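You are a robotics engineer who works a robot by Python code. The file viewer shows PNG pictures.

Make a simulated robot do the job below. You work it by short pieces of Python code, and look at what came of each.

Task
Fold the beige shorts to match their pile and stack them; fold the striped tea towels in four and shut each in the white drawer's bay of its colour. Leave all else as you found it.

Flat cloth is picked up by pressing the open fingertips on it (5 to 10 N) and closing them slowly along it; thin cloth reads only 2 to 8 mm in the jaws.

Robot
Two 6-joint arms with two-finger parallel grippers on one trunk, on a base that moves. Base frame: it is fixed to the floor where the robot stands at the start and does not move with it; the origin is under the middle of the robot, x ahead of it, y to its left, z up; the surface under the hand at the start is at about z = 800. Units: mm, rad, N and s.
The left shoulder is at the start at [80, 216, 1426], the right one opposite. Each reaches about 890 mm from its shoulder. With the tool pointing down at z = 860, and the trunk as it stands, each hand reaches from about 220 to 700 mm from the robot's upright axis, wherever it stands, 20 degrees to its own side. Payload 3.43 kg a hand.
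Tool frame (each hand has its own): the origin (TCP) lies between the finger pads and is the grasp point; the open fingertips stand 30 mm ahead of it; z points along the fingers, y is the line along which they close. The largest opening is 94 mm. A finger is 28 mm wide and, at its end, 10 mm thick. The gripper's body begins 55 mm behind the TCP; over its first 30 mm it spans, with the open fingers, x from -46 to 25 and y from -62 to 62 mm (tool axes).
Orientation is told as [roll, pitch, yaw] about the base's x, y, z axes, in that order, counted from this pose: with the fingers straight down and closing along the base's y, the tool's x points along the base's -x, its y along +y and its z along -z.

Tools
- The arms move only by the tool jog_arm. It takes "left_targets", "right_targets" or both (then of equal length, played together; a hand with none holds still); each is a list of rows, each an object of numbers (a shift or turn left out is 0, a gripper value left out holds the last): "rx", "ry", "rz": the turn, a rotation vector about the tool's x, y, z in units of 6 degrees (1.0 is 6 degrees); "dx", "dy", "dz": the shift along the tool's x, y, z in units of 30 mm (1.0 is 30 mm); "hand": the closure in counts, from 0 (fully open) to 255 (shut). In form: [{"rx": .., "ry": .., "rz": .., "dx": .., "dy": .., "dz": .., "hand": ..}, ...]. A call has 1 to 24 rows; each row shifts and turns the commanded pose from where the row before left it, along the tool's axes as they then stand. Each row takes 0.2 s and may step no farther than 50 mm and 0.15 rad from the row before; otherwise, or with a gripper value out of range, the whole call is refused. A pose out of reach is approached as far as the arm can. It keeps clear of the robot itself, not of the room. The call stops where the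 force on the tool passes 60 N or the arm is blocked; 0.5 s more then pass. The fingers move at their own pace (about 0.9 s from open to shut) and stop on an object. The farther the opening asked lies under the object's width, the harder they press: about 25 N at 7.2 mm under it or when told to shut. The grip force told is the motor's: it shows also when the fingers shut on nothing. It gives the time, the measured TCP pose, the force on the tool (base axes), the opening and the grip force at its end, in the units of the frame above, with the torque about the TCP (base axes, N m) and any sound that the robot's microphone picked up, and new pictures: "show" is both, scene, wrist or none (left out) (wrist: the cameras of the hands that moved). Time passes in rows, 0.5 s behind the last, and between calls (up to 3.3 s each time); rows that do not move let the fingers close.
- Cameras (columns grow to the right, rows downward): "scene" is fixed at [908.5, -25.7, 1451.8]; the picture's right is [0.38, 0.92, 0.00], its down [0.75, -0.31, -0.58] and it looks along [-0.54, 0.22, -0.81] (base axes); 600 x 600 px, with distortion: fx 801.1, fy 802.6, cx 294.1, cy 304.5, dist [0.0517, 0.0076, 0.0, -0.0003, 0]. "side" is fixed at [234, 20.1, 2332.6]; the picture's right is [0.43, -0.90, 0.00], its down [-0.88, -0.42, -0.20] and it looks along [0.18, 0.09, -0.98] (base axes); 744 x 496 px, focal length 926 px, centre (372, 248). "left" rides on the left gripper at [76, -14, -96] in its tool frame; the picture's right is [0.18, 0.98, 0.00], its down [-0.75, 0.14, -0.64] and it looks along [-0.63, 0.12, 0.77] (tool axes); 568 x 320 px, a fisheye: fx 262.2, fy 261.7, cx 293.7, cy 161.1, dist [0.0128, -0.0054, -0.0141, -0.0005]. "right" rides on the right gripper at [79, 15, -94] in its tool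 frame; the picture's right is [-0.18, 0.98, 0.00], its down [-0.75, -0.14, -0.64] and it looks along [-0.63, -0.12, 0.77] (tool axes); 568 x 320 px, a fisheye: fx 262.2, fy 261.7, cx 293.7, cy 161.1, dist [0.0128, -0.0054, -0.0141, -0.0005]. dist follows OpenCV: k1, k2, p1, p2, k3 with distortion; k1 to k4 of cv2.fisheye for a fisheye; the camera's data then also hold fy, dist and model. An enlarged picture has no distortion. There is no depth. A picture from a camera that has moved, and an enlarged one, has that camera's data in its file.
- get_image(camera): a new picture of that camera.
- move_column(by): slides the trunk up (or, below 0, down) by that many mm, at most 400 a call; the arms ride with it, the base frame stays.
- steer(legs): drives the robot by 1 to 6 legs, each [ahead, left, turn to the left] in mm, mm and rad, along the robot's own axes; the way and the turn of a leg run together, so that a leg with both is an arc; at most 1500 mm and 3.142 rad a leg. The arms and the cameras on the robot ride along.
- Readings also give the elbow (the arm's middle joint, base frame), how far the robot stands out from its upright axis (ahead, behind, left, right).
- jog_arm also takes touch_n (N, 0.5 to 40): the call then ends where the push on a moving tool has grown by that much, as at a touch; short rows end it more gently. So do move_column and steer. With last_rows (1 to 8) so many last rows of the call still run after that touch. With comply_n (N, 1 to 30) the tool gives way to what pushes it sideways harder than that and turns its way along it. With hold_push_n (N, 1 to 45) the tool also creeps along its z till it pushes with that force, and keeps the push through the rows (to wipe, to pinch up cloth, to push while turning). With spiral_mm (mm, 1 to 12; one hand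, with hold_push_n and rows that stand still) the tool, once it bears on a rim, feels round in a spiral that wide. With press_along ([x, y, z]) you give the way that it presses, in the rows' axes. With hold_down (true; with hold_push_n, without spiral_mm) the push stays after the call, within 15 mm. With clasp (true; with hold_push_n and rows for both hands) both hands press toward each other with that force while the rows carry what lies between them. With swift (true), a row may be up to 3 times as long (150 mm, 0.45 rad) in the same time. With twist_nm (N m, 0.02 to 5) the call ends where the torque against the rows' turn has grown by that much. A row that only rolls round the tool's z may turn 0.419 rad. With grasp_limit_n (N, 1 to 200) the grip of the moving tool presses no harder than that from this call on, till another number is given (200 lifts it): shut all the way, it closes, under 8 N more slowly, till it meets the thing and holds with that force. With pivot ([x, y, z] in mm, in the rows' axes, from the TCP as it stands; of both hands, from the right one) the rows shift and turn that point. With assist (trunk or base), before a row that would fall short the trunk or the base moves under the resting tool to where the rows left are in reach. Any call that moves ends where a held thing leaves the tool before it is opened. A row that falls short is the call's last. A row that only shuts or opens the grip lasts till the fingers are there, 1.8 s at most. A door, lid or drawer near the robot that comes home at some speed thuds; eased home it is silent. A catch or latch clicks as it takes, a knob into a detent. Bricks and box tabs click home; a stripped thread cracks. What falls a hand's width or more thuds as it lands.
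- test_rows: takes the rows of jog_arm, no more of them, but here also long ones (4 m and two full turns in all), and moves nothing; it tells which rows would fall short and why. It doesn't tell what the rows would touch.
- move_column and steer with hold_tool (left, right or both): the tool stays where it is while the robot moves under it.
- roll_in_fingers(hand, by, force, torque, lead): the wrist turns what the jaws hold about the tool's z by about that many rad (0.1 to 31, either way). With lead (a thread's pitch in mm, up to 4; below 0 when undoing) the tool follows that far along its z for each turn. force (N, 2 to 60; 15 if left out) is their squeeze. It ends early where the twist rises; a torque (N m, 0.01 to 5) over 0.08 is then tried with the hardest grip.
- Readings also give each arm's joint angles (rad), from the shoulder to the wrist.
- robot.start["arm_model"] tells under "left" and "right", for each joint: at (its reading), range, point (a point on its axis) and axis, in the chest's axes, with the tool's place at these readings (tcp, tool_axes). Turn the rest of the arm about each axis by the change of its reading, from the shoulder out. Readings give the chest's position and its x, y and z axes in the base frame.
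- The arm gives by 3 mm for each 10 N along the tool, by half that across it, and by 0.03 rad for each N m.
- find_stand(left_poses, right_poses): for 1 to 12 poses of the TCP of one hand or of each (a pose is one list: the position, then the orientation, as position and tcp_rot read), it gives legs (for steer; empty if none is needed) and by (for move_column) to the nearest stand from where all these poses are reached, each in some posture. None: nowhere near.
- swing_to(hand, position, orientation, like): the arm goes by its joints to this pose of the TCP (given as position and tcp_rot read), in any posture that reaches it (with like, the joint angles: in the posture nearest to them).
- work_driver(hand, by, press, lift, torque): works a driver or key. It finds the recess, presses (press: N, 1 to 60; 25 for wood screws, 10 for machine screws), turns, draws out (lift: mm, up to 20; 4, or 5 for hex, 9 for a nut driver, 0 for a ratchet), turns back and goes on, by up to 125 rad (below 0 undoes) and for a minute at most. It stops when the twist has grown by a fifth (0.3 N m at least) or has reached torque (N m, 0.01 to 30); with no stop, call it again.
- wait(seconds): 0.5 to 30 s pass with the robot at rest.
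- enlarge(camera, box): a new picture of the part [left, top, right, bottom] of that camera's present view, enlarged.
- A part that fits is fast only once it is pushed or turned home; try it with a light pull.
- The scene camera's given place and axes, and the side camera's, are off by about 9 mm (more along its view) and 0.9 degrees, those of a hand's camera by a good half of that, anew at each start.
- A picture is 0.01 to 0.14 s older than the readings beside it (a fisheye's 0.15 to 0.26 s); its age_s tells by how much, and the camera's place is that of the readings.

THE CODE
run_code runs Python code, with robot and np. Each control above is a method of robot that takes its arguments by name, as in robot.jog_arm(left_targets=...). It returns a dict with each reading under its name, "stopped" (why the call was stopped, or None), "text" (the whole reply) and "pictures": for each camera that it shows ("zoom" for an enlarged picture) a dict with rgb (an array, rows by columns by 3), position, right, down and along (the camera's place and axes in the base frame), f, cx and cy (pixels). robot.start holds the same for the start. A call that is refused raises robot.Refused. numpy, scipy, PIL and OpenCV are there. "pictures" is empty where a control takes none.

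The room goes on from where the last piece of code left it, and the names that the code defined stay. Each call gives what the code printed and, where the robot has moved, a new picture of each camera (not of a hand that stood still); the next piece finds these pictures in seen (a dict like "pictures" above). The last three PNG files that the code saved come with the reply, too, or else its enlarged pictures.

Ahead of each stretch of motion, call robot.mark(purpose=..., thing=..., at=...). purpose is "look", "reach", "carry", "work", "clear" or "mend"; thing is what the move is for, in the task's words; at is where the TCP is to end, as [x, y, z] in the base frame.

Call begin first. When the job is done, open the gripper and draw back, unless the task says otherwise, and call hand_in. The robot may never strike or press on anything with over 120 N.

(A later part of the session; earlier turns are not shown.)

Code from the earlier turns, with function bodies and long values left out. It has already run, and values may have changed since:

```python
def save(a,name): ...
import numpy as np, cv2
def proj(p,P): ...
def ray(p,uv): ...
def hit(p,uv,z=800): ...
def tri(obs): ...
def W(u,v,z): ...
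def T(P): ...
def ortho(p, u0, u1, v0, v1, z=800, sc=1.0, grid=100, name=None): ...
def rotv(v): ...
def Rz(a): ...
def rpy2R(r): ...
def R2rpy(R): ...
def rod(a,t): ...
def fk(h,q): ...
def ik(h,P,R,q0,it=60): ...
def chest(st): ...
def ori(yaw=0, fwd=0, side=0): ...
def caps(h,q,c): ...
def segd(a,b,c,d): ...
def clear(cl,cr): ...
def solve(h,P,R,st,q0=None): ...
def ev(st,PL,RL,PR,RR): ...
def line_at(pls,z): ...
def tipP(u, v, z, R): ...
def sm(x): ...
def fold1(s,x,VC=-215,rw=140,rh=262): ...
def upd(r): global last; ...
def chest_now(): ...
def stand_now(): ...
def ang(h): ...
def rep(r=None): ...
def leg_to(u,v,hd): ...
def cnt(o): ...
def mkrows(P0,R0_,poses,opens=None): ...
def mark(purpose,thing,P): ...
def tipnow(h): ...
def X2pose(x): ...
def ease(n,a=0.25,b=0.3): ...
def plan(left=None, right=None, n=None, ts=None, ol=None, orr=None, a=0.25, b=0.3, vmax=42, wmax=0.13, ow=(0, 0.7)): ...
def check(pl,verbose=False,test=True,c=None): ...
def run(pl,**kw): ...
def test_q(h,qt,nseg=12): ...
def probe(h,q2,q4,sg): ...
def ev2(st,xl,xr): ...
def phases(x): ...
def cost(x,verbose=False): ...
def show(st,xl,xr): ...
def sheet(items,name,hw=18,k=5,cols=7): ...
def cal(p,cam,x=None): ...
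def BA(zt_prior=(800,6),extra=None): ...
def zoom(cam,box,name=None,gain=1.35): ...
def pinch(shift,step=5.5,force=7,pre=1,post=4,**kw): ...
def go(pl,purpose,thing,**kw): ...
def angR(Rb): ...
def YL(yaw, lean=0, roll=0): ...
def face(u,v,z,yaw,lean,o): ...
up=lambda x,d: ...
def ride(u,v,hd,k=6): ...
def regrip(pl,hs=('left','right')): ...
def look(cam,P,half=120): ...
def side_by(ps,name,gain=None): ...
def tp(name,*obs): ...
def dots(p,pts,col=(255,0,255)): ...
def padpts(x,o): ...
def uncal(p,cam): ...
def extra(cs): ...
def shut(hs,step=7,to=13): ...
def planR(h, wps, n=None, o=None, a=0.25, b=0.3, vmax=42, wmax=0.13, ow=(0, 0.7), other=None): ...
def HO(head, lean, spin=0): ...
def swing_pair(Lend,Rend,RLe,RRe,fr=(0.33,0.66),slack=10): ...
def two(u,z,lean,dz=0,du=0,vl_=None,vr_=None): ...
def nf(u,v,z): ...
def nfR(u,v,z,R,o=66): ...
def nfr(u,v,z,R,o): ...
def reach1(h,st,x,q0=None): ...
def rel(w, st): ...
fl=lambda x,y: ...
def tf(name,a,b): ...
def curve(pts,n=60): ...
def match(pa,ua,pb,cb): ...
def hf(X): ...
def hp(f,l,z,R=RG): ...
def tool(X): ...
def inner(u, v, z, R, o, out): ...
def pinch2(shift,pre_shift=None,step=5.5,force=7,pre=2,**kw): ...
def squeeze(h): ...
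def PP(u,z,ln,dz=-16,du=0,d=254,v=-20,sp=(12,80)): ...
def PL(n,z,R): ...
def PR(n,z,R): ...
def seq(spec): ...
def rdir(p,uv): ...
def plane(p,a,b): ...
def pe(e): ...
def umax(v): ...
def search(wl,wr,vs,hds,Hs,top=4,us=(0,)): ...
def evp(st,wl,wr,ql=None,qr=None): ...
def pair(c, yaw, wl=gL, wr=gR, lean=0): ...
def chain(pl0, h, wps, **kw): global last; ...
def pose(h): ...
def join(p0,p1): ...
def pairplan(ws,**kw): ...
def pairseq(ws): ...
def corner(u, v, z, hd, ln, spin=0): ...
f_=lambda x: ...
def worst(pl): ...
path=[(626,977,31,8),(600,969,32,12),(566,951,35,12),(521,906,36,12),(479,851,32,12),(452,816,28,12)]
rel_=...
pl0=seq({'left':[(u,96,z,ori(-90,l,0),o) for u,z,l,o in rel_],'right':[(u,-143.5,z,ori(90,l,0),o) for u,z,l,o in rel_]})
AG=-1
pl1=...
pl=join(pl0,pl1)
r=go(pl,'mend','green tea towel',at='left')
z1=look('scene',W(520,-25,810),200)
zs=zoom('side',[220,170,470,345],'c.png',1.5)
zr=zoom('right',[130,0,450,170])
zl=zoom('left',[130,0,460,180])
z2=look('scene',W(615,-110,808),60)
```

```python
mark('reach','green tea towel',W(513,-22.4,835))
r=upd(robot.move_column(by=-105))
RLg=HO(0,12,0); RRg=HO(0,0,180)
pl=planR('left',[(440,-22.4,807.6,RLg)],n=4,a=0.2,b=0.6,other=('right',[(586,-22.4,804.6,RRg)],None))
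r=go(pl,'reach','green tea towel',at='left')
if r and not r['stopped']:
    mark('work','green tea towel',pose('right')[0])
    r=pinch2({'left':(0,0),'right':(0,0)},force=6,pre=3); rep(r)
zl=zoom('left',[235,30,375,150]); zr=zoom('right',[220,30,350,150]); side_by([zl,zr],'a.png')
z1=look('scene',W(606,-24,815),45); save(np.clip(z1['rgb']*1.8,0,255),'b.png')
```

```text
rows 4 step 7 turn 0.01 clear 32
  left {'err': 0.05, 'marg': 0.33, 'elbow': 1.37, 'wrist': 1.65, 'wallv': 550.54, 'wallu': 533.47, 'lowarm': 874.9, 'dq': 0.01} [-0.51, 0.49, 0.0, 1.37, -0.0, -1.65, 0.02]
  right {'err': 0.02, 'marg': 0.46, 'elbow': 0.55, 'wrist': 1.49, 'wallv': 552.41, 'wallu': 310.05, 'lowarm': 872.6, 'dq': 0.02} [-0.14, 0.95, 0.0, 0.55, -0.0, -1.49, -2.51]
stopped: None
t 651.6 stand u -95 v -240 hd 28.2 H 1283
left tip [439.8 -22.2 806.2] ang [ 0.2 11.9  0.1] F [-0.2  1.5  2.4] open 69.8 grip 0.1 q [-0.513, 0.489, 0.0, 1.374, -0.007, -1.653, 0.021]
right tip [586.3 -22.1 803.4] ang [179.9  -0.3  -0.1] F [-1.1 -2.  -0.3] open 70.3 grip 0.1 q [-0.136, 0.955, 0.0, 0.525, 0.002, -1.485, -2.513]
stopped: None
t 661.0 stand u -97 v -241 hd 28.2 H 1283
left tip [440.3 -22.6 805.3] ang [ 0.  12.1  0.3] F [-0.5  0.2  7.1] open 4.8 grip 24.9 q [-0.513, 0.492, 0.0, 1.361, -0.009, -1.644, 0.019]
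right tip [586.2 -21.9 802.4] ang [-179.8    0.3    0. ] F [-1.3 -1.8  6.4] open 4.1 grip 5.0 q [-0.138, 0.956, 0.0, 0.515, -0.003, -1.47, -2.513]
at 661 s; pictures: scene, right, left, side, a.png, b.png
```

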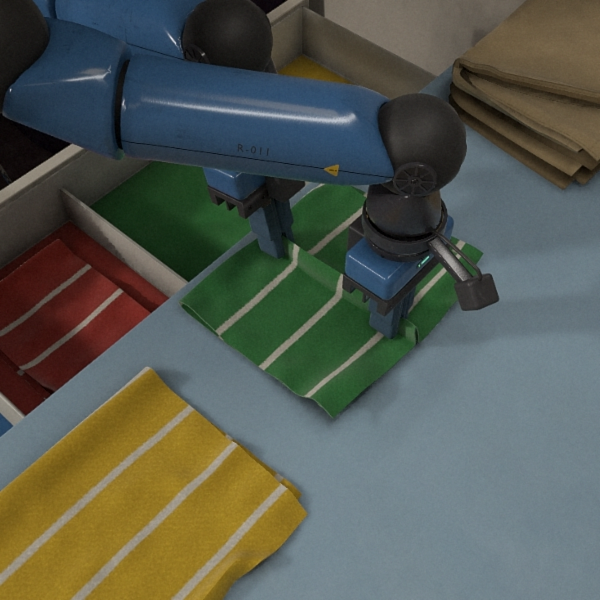

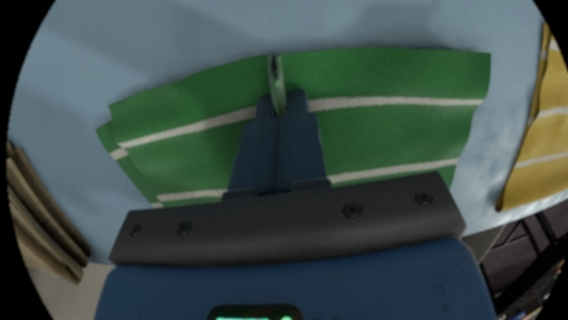

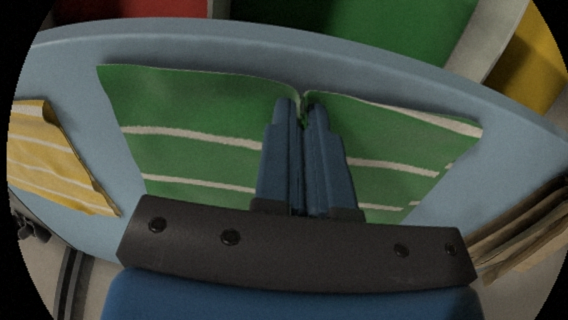

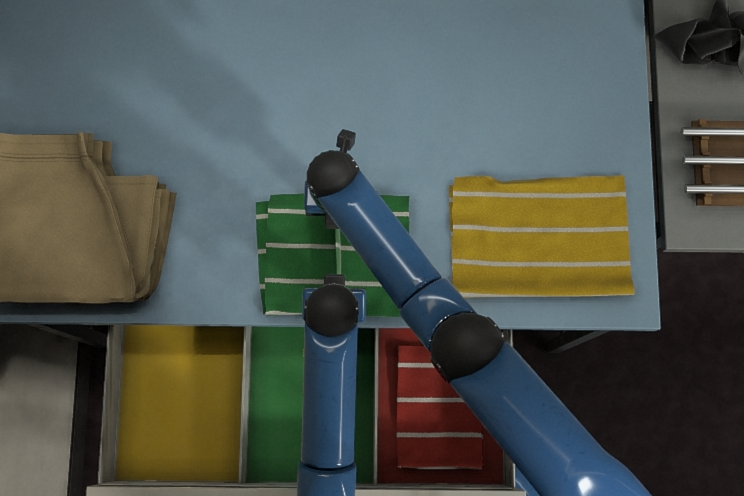

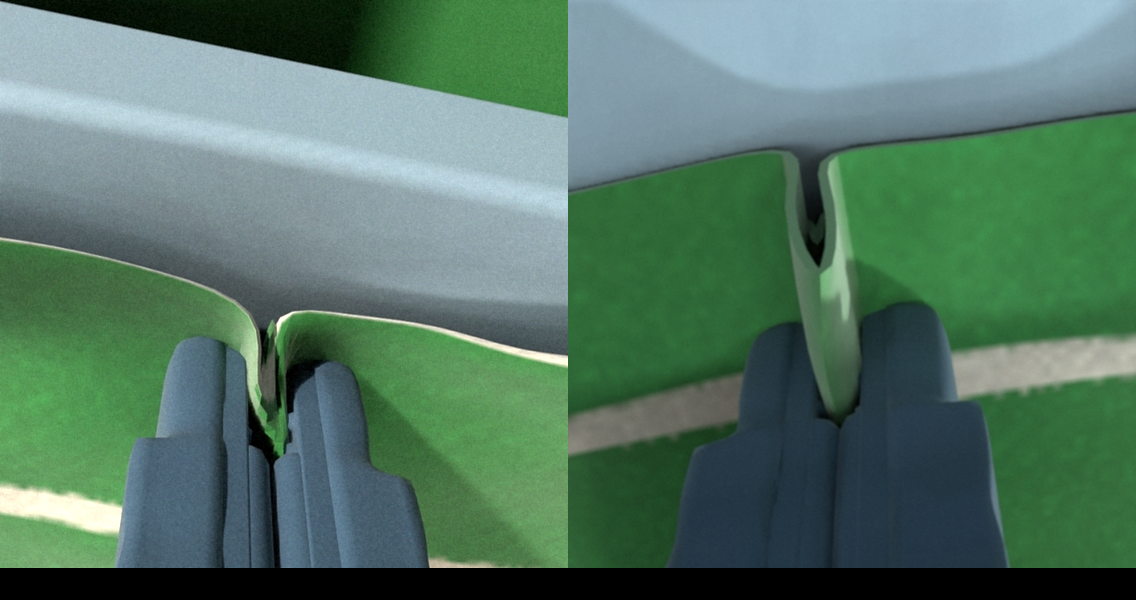

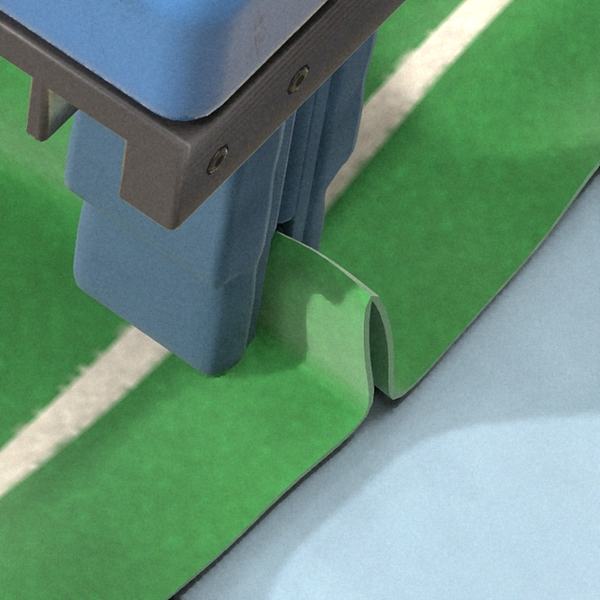

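```python
def hitu(p,uv,u):
    d=T(rdir(p,uv)*1000)/1000; o=T(np.asarray(p['position'])); t=(u-o[0])/d[0]; return (o+t*d).round(1)
zr=zoom('right',[255,42,299,92],'a.png',2.6)
print(T(hit(zr,(200,130),803)))
zs=zoom('side',[240,180,430,330],'c.png',1.5)
```

```text
[626.9 -18.7 803. ]
at 661 s; pictures: a.png, c.png
```

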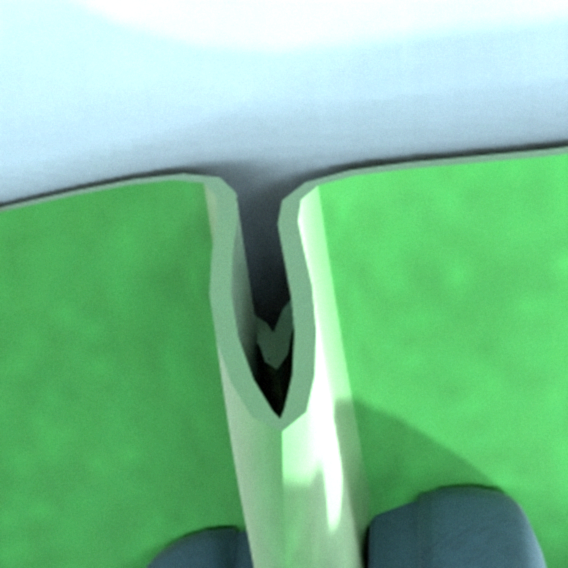

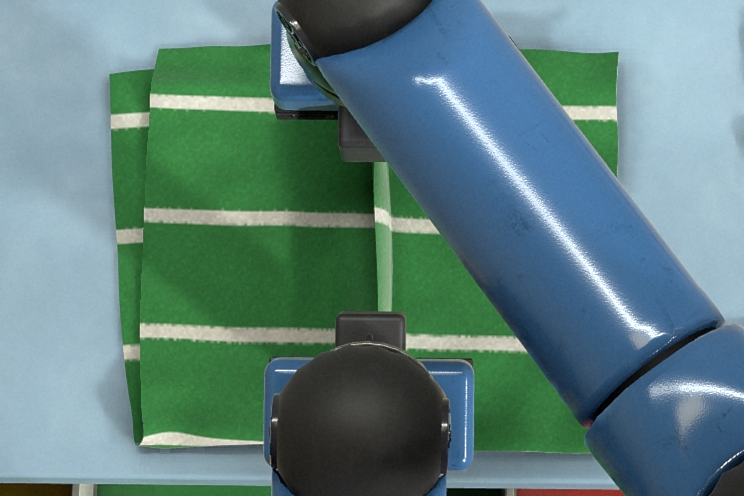

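```python
print('outer base',T(hit(zr,(170,176),803)))
for u in (619,621): print('outer apex',hitu(zr,(281,424),u))
for u in (604,607,610): print('inner apex',hitu(zr,(274,362),u))
print('top left',T(hit(zs,(150,101),804)),'bottom left',T(hit(zs,(111,122),802)),'top right',T(hit(zs,(617,113),804)))
z2=look('scene',W(590,-143,806),50); save(np.clip(z2['rgb']*1.7,0,255),'b.png')
```

```text
outer base [624.7 -16.3 803. ]
outer apex [619.  -23.1 828.9]
outer apex [621.  -23.8 834. ]
inner apex [604.  -16.4 778.3]
inner apex [607.  -17.5 786.7]
inner apex [610.  -18.7 795. ]
top left [589.3  93.9 804. ] bottom left [578.6 113.5 802. ] top right [ 585.7 -143.4  804. ]
at 661 s; pictures: b.png
```

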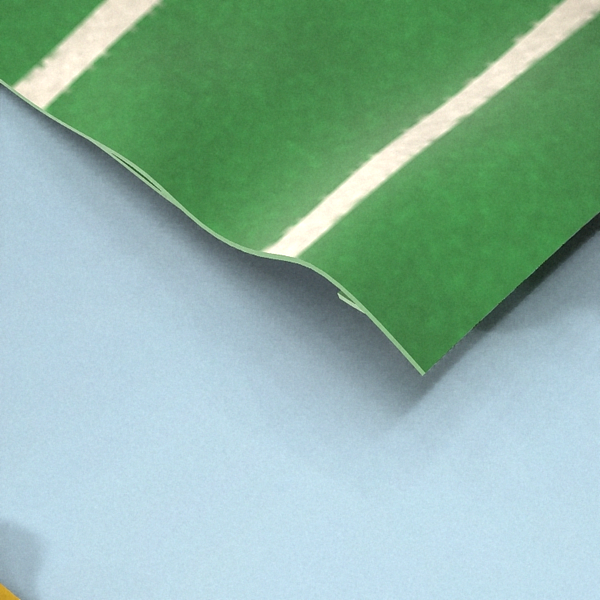

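```python
squeeze('right'); rep()
zr=zoom('right',[255,42,299,92],'a.png',2.6)
zs=zoom('side',[240,180,430,330],'c.png',1.5)
print('top left',T(hit(zs,(150,101),804)))
```

```text
right 3.6 25.4 662.9
t 662.9 stand u -96 v -241 hd 28.2 H 1283
left tip [440.4 -22.4 805.3] ang [-0.  12.1  0.2] F [ 0.1 -0.2  7.5] open 4.8 grip 25.3 q [-0.513, 0.49, 0.0, 1.367, -0.009, -1.646, 0.019]
right tip [586.1 -21.2 803. ] ang [-179.8    0.2    0. ] F [-1.1 -1.9  0.8] open 3.6 grip 25.4 q [-0.138, 0.951, 0.0, 0.532, -0.003, -1.48, -2.512]
top left [589.3  93.9 804. ]
at 663 s; pictures: scene, side, a.png, c.png
```

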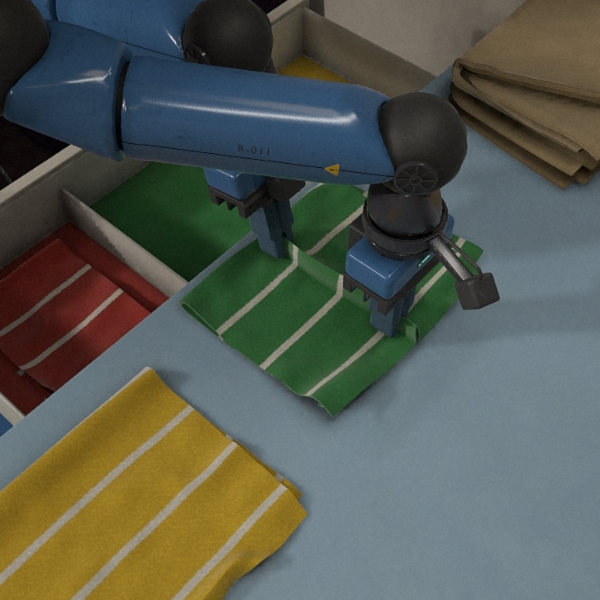

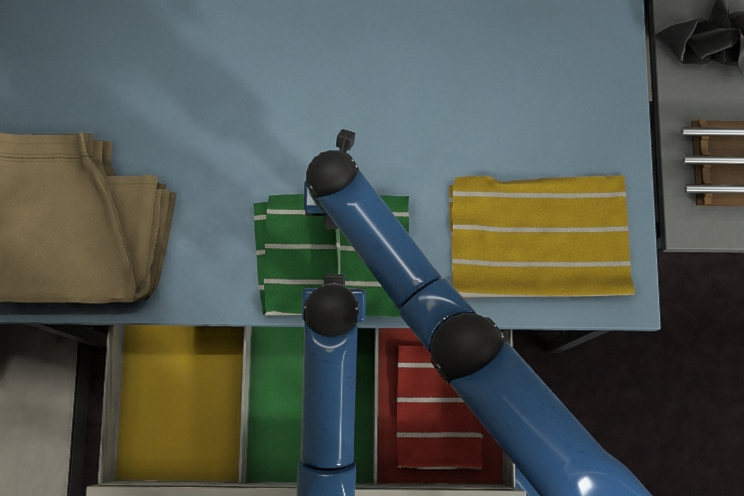

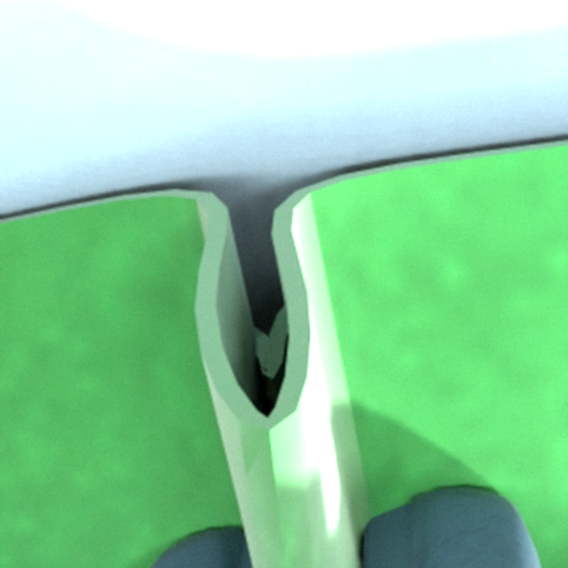

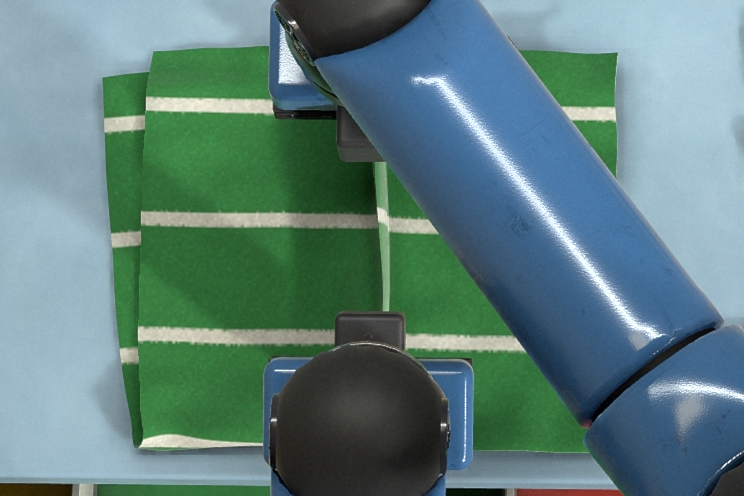

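```python
mark('work','green tea towel',pose('left')[0]+[0,0,155])
r=upd(robot.move_column(by=60)); rep(r)
zr=zoom('right',[255,42,299,92],'a.png',2.6)
z1=look('scene',W(530,-22,835),140); save(np.clip(z1['rgb']*1.5,0,255),'b.png')
```

```text
stopped: None
t 664.2 stand u -95 v -240 hd 28.2 H 1343
left tip [440.3 -22.1 860.7] ang [-0.  12.   0.2] F [-1.2  1.3  0.7] open 3.4 grip 25.3 q [-0.513, 0.487, 0.0, 1.36, -0.009, -1.637, 0.019]
right tip [586.8 -21.3 861.3] ang [-179.8    0.2   -0.1] F [-1.  -0.7  0.4] open 3.6 grip 25.3 q [-0.138, 0.951, 0.0, 0.527, -0.002, -1.477, -2.513]
at 664 s; pictures: scene, right, left, side, a.png, b.png
```

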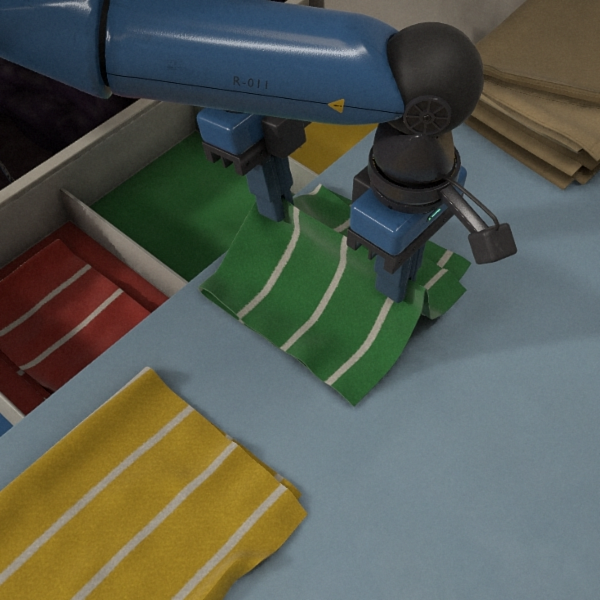

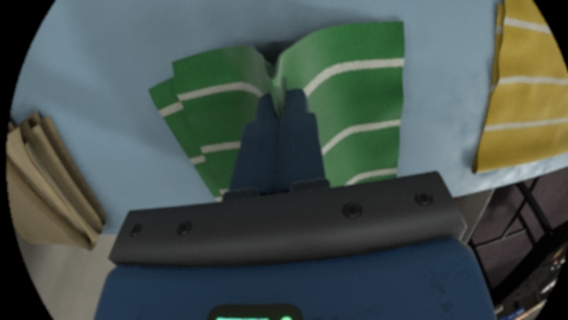

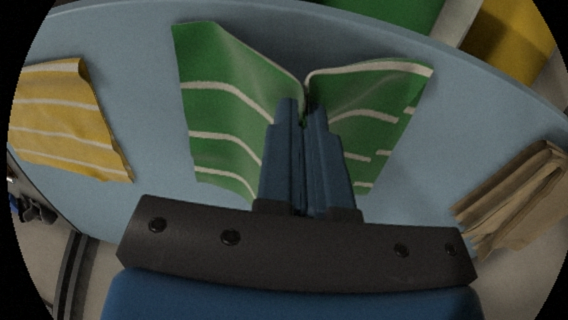

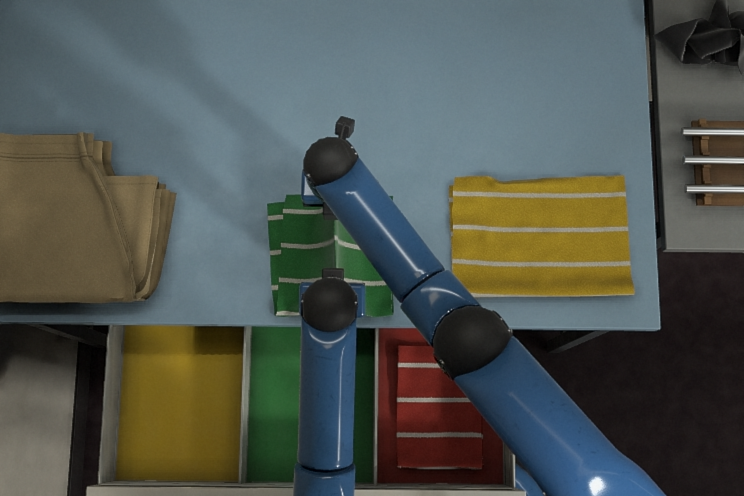

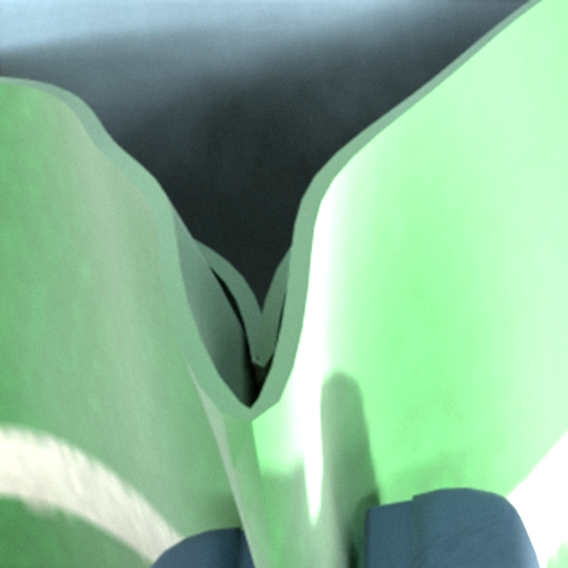

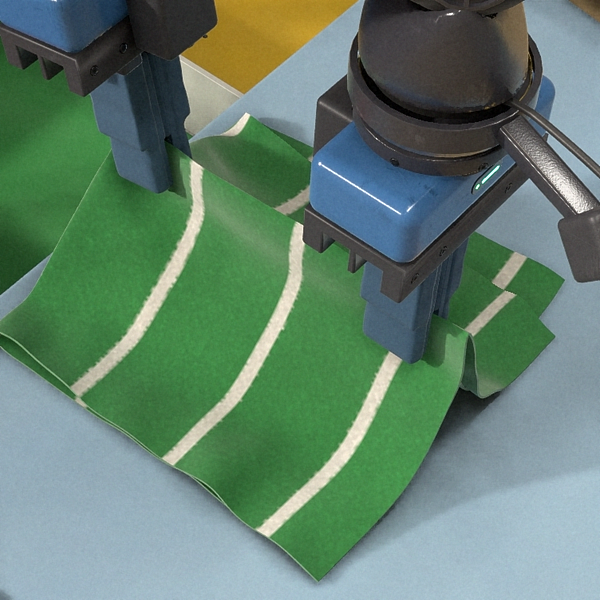

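```python
r=upd(robot.move_column(by=100)); rep(r)
z1=look('scene',W(515,-22,890),150); save(np.clip(z1['rgb']*1.5,0,255),'b.png')
zl=zoom('left',[200,0,400,200]); zr=zoom('right',[190,0,390,200]); side_by([zl,zr],'a.png')
```

```text
stopped: None
t 666.0 stand u -95 v -240 hd 28.2 H 1443
left tip [440.4 -22.1 960.8] ang [-0.  12.   0.2] F [1.3 0.6 0.5] open 3.4 grip 24.9 q [-0.513, 0.487, 0.0, 1.36, -0.009, -1.637, 0.019]
right tip [587.2 -21.  960.6] ang [-179.8    0.1   -0.1] F [-2.3 -0.2 -1. ] open 3.6 grip 25.3 q [-0.138, 0.958, 0.0, 0.51, -0.002, -1.468, -2.513]
at 667 s; pictures: scene, right, left, side, b.png, a.png
```

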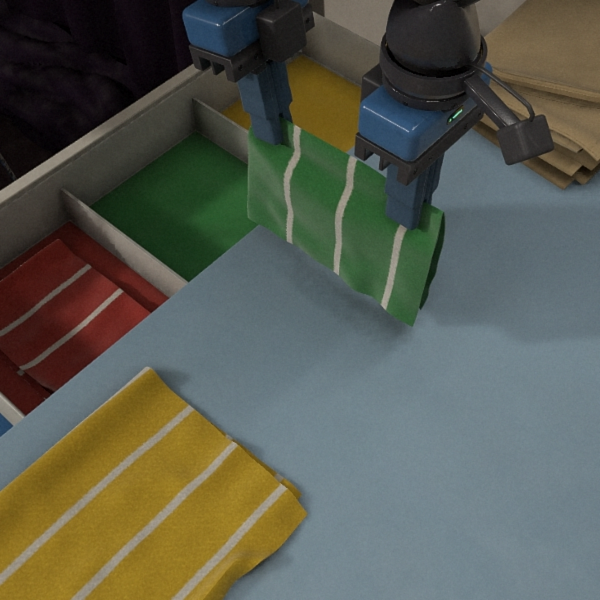

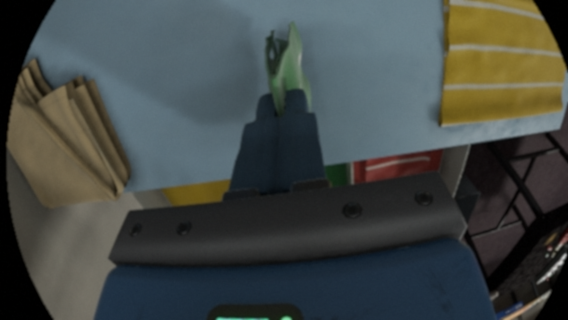

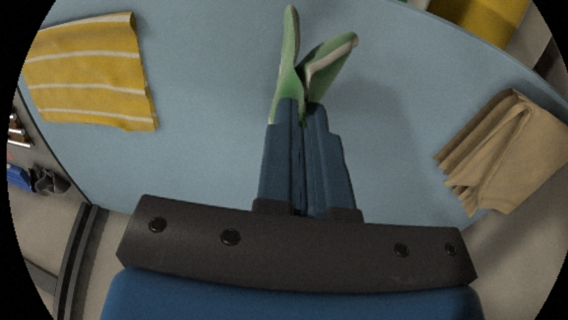

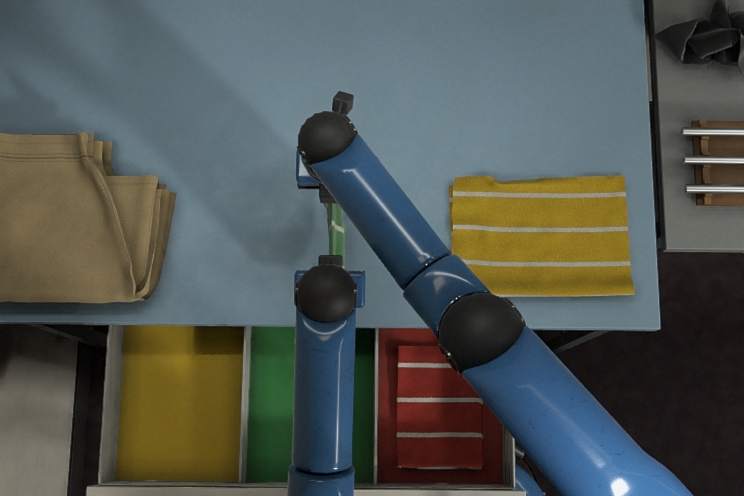

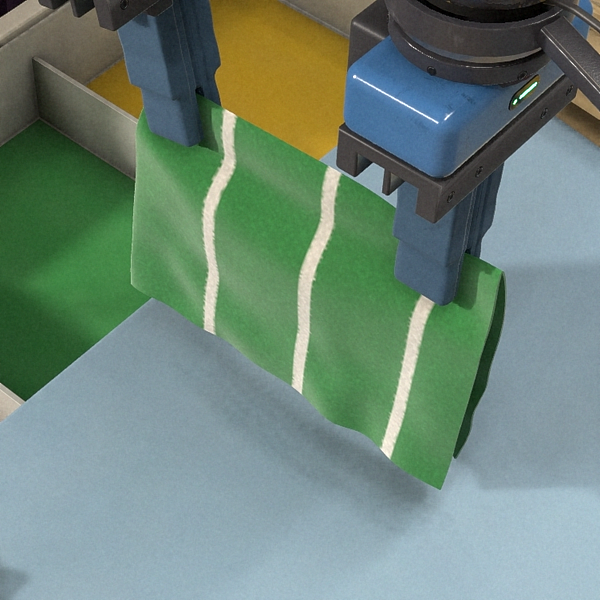

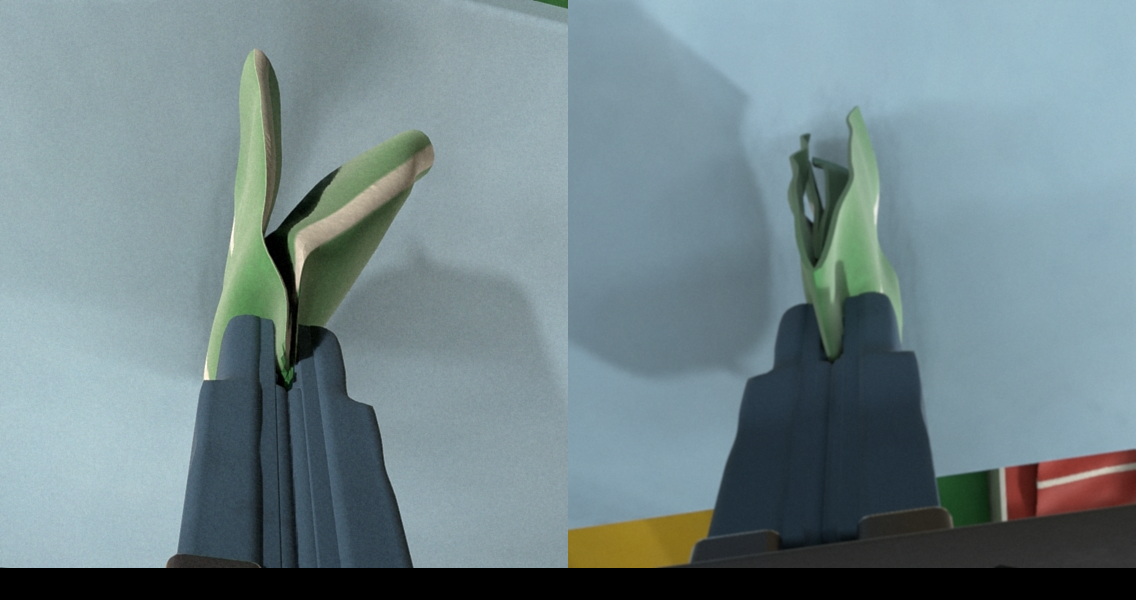

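```python
a=tp('R flap near corner',(z1,(132,284)),(zl,(254,49)))
b=tp('R flap far corner',(z1,(441,489)),(zr,(857-568,106)))
c=tp('L flap far corner',(z1,(457,459)),(zr,(806-568,134)))
d=tp('ridge far end',(z1,(501,268)),(zr,(815-568,266)))
for z in (850,860,870): print(z,'L flap near corner',T(hit(zl,(425,133),z)))
print('ridge near end',T(hit(zl,(287,345),985)))
# the bay's dividers, seen from above
DZ=zoom('side',[225,310,400,496])
save(np.clip(DZ['rgb']*1.6,0,255),'a.png')
```

```text
R flap near corner [413.4 -38.4 840.8] [1.9, 1.9]
R flap far corner [616.1 -27.5 826. ] [1.7, 1.7]
L flap far corner [610.1  -5.8 823.6] [1.4, 1.4]
ridge far end [619.5 -21.3 987.8] [1.7, 1.7]
850 L flap near corner [424.8  23.8 850. ]
860 L flap near corner [420.9  20.9 860. ]
870 L flap near corner [417.1  18.  870. ]
ridge near end [411.  -25.1 985. ]
at 668 s; pictures: a.png
```

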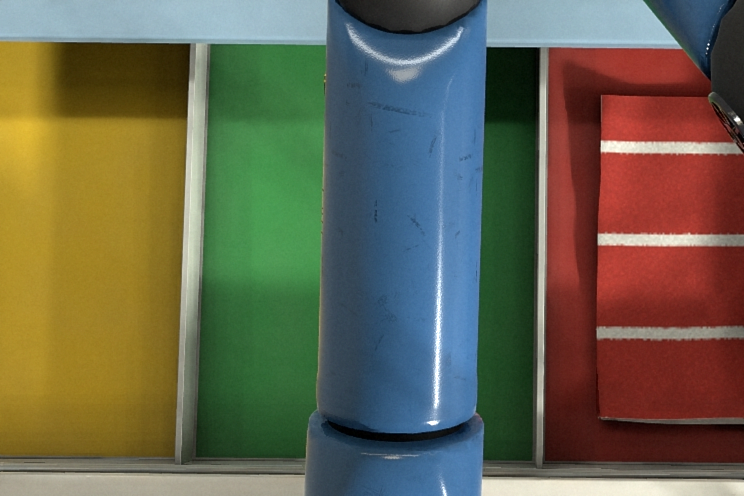

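```python
print([T(hit(DZ,uv,735)) for uv in [(192.5,45),(178.5,462),(544,47),(539,466)]])
GL=(*tipnow('left')[:3],pose('left')[1]); GR=(*tipnow('right')[:3],pose('right')[1])
d=np.array(GL[:2])-np.array(GR[:2]); a0=np.degrees(np.arctan2(d[1],d[0]))%360; YW=90-a0; print(a0,YW,np.linalg.norm(d))
VC=23.7
pl=pairplan([(470,-12,963,YW*0.2,0),(425,0,963,YW*0.42,2),(383,12,962,YW*0.65,4),(350,21,956,YW*0.87,4),(334,VC,930,YW,2),(335,VC,885,YW,0)],n=21,a=0.2,b=0.3)
print([round(np.linalg.norm((a[0]+30*a[1][:,2])-(b[0]+30*b[1][:,2])),1) for a,b in zip(pl['poses']['left'],pl['poses']['right'])])
r=go(pl,'carry','green tea towel',at='right')
z1=look('scene',W(335,22,800),150); save(np.clip(z1['rgb']*1.5,0,255),'b.png')
zl=zoom('left',[220,0,400,130]); zr=zoom('right',[210,0,370,130]); side_by([zl,zr],'a.png')
```

```text
[array([400.8, 133.9, 735. ]), array([140.9, 132.8, 735. ]), array([402. , -91.8, 735. ]), array([140.9, -91.2, 735. ])]
180.45657466735526 -90.45657466735526 146.86129060844488
[np.float64(146.8), np.float64(146.8), np.float64(146.9), np.float64(146.9), np.float64(146.8), np.float64(146.8), np.float64(147.0), np.float64(146.9), np.float64(146.8), np.float64(147.0), np.float64(147.1), np.float64(146.7), np.float64(146.7), np.float64(147.0), np.float64(147.0), np.float64(146.3), np.float64(146.6), np.float64(147.0), np.float64(147.0), np.float64(146.9), np.float64(146.9)]
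rows 21 step 19 turn 0.12 clear 34
  left {'err': 0.05, 'marg': 0.13, 'elbow': 1.29, 'wrist': 1.64, 'wallv': 376.64, 'wallu': 541.2, 'lowarm': 952.29, 'dq': 0.13} [-0.16, 0.38, 0.0, 1.29, 0.2, -1.74, -1.88]
  right {'err': 0.04, 'marg': 0.09, 'elbow': 0.55, 'wrist': 1.49, 'wallv': 551.49, 'wallu': 314.93, 'lowarm': 952.84, 'dq': 0.15} [-0.43, 0.21, 0.0, 1.56, 0.0, -1.76, -0.64]
stopped: None
t 672.5 stand u -95 v -240 hd 28.2 H 1443
left tip [334.2  96.4 886.2] ang [-90.3   0.1 -11.6] F [-1.1  0.7  1.2] open 3.4 grip 25.5 q [-0.166, 0.372, 0.0, 1.307, 0.194, -1.74, -1.874]
right tip [334.9 -49.4 885.1] ang [89.6 -0.  -0.2] F [-0.8  0.9 -0.3] open 3.6 grip 24.6 q [-0.435, 0.208, 0.0, 1.555, -0.002, -1.766, -0.635]
at 673 s; pictures: scene, right, left, side, b.png, a.png
```

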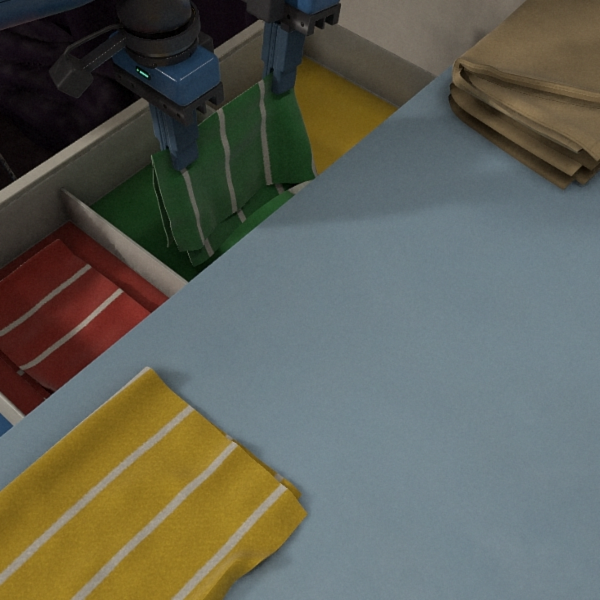

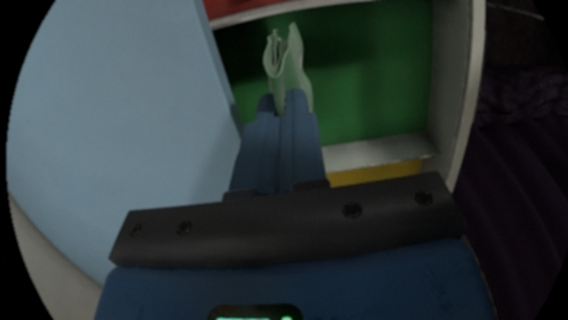

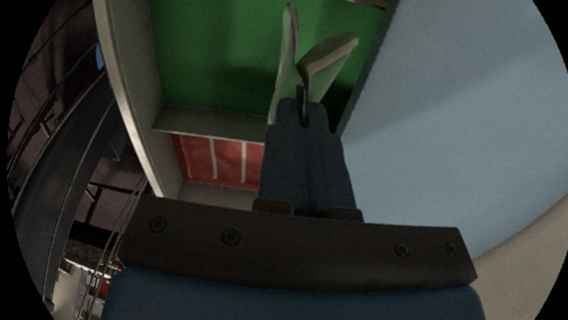

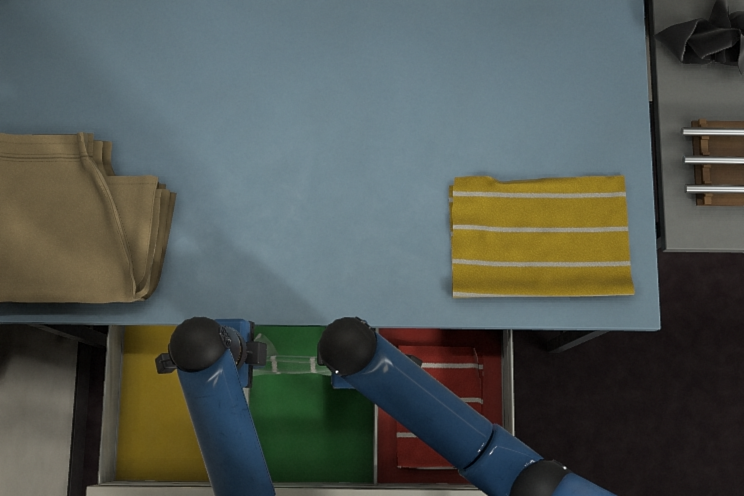

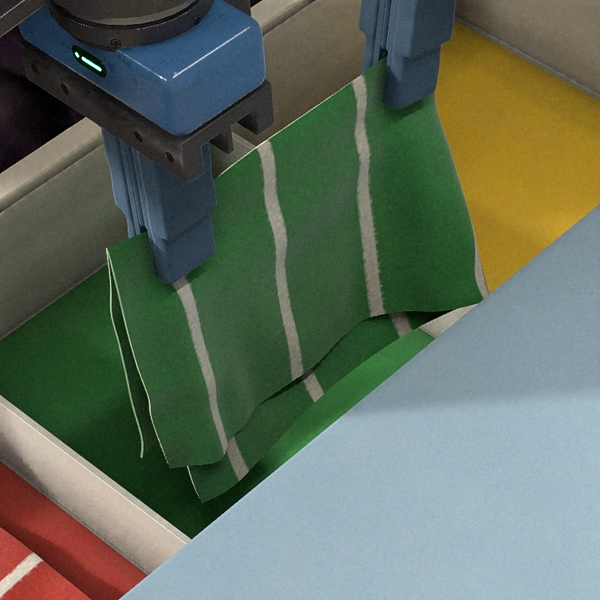

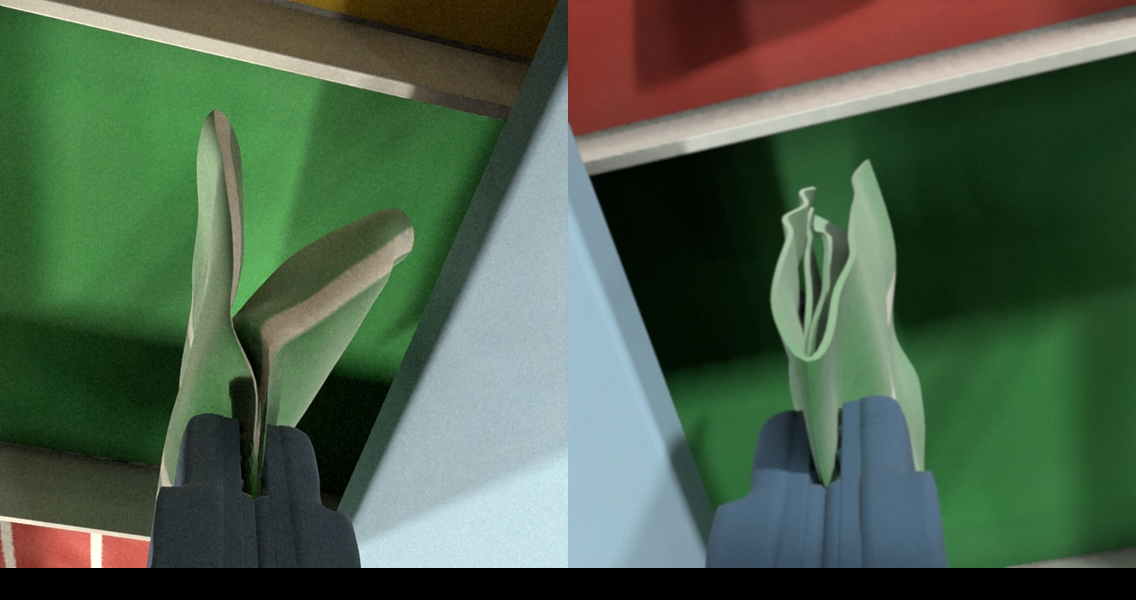

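```python
print('left divider inner',T(hit(zl,(215,56),735)),'corner',T(hit(zl,(214,111),765)),T(hit(zl,(400,210),778)))
print('right divider inner',T(hit(zr,(850-568,116),735)),'corner',T(hit(zr,(866-568,160),760)))
tp('R near-flap corner',(z1,(142,457)),(zr,(866-568,160))); tp('R far-flap outer',(z1,(169,467)),(zr,(787-568,218))); tp('R far-flap inner',(z1,(202,502)),(zr,(806-568,188)))
tp('L far-flap corner',(z1,(487,297)),(zl,(410,235)))
```

```text
left divider inner [316.1 129.1 735. ] corner [318.1 123.9 765. ] [376.3 113.3 778. ]
right divider inner [330.5 -87.2 735. ] corner [327.2 -79.  760. ]
R near-flap corner [326.6 -81.  766.7] [1.0, 1.0]
R far-flap outer [348.9 -77.5 777.6] [5.3, 5.3]
R far-flap inner [348.6 -69.7 737.2] [1.6, 1.6]
L far-flap corner [384.5 104.9 771.6] [0.9, 0.9]
at 673 s; pictures: none, as the robot has not moved
```

```python
VC=23.0
pl=pairplan([(341,VC,862,YW,0),(364,VC,838,YW,0),(359,VC,815,YW,1),(345,VC,800,YW,3),(321,VC,793,YW,6),(294,VC,780,YW,10),(265,VC,755,YW,13),(238,VC,723,YW,13),(224,VC,702,YW,12)],n=20,a=0.2,b=0.3)
r=go(pl,'carry','green tea towel',at='right')
z1=look('scene',W(270,22,690),160); save(np.clip(z1['rgb']*1.7,0,255),'b.png')
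zl=zoom('left',[230,0,500,200]); zr=zoom('right',[80,0,350,200]); side_by([zl,zr],'a.png')
zs=zoom('side',[210,310,420,496],'c.png',1.7)
```

```text
rows 20 step 17 turn 0.04 clear 71
  left {'err': 0.03, 'marg': 0.28, 'elbow': 0.91, 'wrist': 1.1, 'wallv': 377.5, 'wallu': 566.26, 'lowarm': 759.63, 'dq': 0.11} [-0.01, 0.07, 0.0, 1.1, 0.32, -1.1, -2.22]
  right {'err': 0.02, 'marg': 0.25, 'elbow': 1.07, 'wrist': 1.13, 'wallv': 605.88, 'wallu': 565.8, 'lowarm': 760.4, 'dq': 0.07} [-0.8, 0.11, 0.0, 1.07, -0.22, -1.13, -0.19]
stopped: None
t 677.6 stand u -95 v -241 hd 28.2 H 1443
left tip [225.1  95.8 703.3] ang [-93.   11.7 -12.4] F [0.6 0.7 4.9] open 3.4 grip 24.3 q [-0.012, 0.073, 0.0, 1.101, 0.321, -1.108, -2.215]
right tip [224.2 -50.4 702.5] ang [89.9 11.9 -0. ] F [-0.6 -2.   2.6] open 3.6 grip 25.2 q [-0.798, 0.11, 0.0, 1.073, -0.22, -1.134, -0.188]
at 678 s; pictures: scene, right, left, side, b.png, a.png, c.png
```

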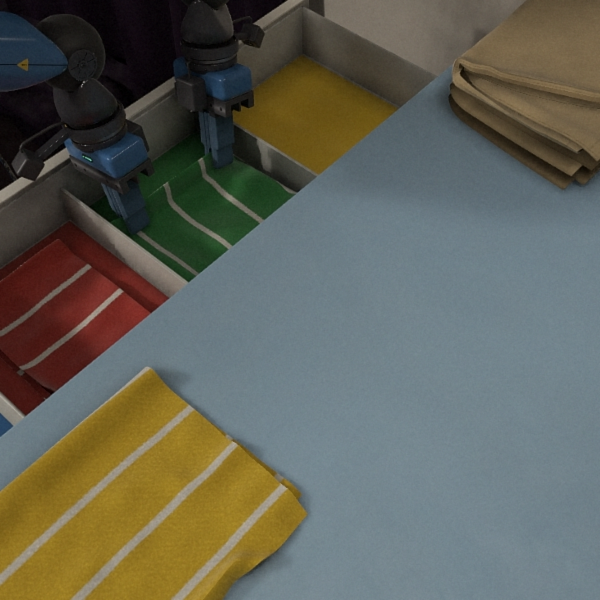

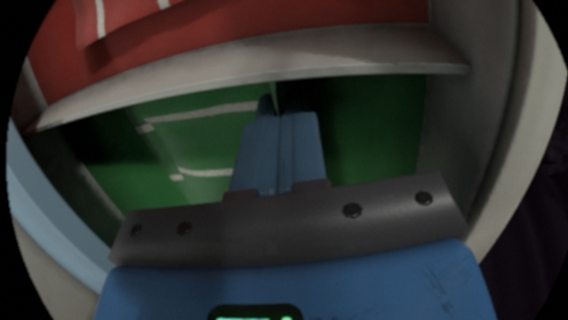

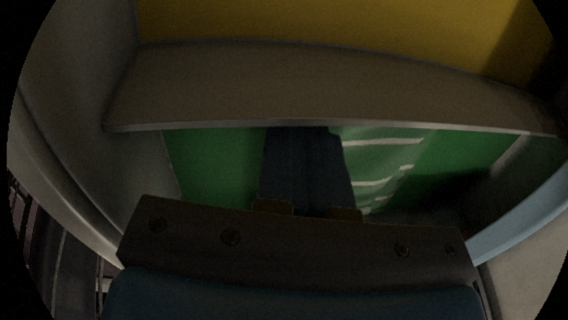

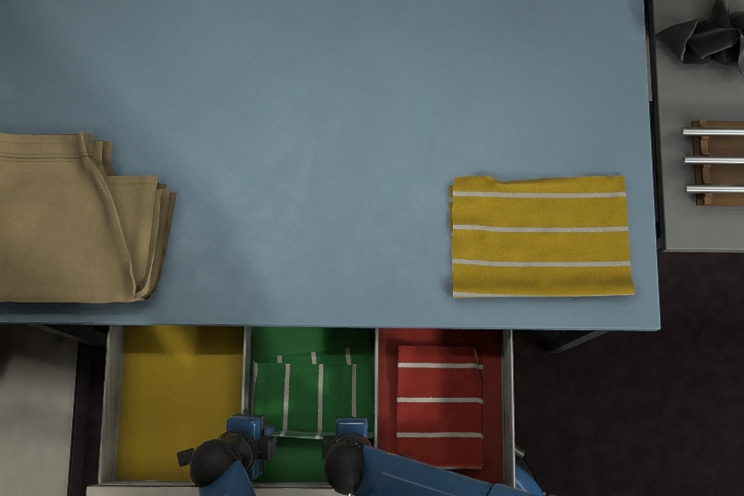

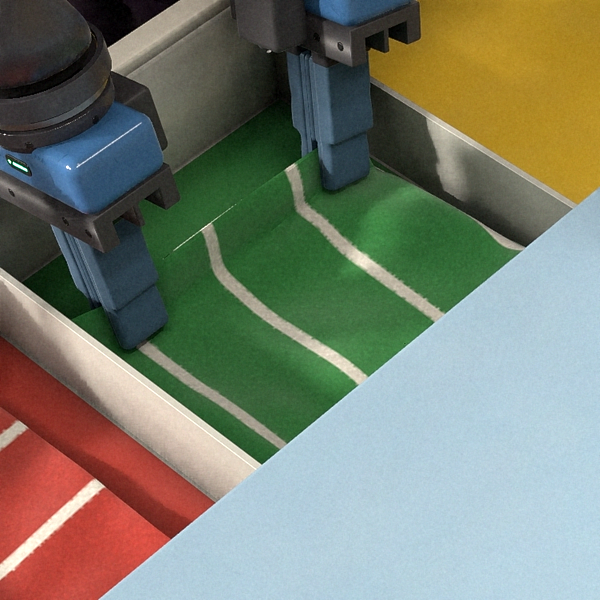

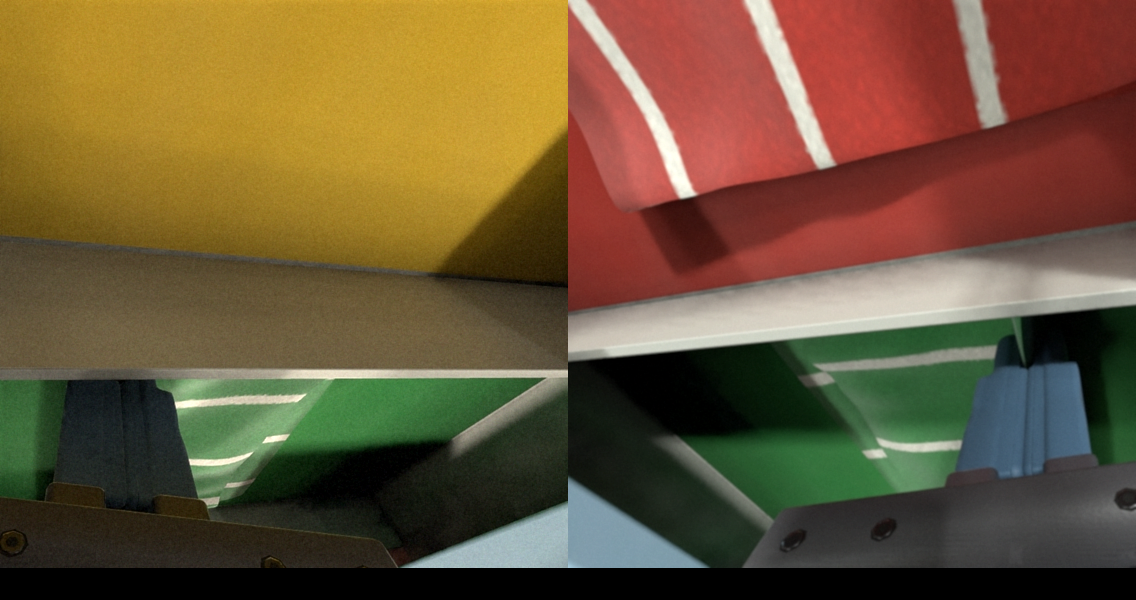

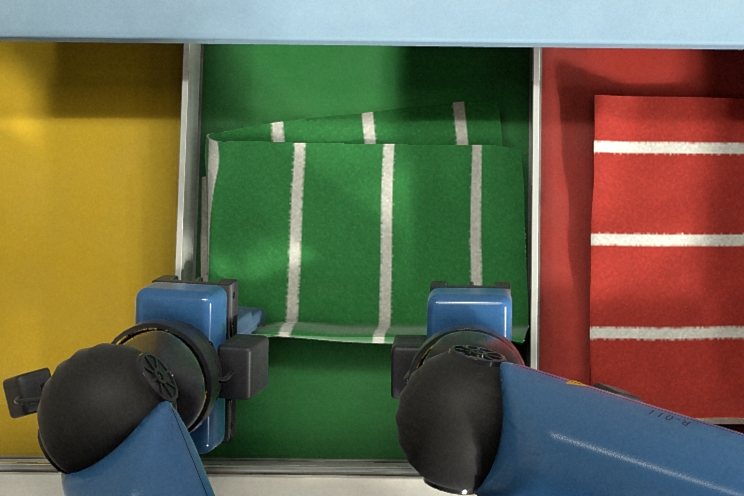

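```python
pl=pairseq([(223,VC,699,YW,10,None),(220,VC,694.5,YW,7,None),(216,VC,691,YW,4,None),(211,VC,689.5,YW,2,None),(207,VC,689,YW,0,None)])
r=go(pl,'carry','green tea towel',at='right',touch_n=8)
z1=look('scene',W(270,22,690),160); save(np.clip(z1['rgb']*1.7,0,255),'b.png')
zs=zoom('side',[230,325,400,460],'c.png',1.9)
```

```text
rows 5 step 5 turn 0.05 clear 73
  left {'err': 0.0, 'marg': 0.8, 'elbow': 0.93, 'wrist': 1.12, 'wallv': 377.6, 'wallu': 721.78, 'lowarm': 755.49, 'dq': 0.05} [-0.05, 0.18, 0.0, 0.93, 0.2, -1.21, -2.1]
  right {'err': 0.0, 'marg': 0.87, 'elbow': 0.97, 'wrist': 1.12, 'wallv': 607.04, 'wallu': 721.35, 'lowarm': 756.2, 'dq': 0.06} [-0.71, 0.16, 0.0, 0.97, 0.0, -1.14, -0.36]
stopped: stopped in row 3 (left hand): the force on the tool changed by as much as was asked; the commanded pose now lies on the row's line, as far along as the tool got
t 678.7 stand u -96 v -241 hd 28.2 H 1443
left tip [223.7  97.1 702. ] ang [-92.4   9.8 -12.4] F [-2.4  0.6  5.8] open 3.4 grip 25.0 q [-0.019, 0.096, 0.0, 1.075, 0.297, -1.133, -2.189]
right tip [221.3 -48.7 699.7] ang [89.6  9.1  0.2] F [-0.3 -0.9  0.7] open 3.6 grip 25.9 q [-0.775, 0.12, 0.0, 1.056, -0.166, -1.131, -0.229]
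at 679 s; pictures: scene, side, b.png, c.png
```

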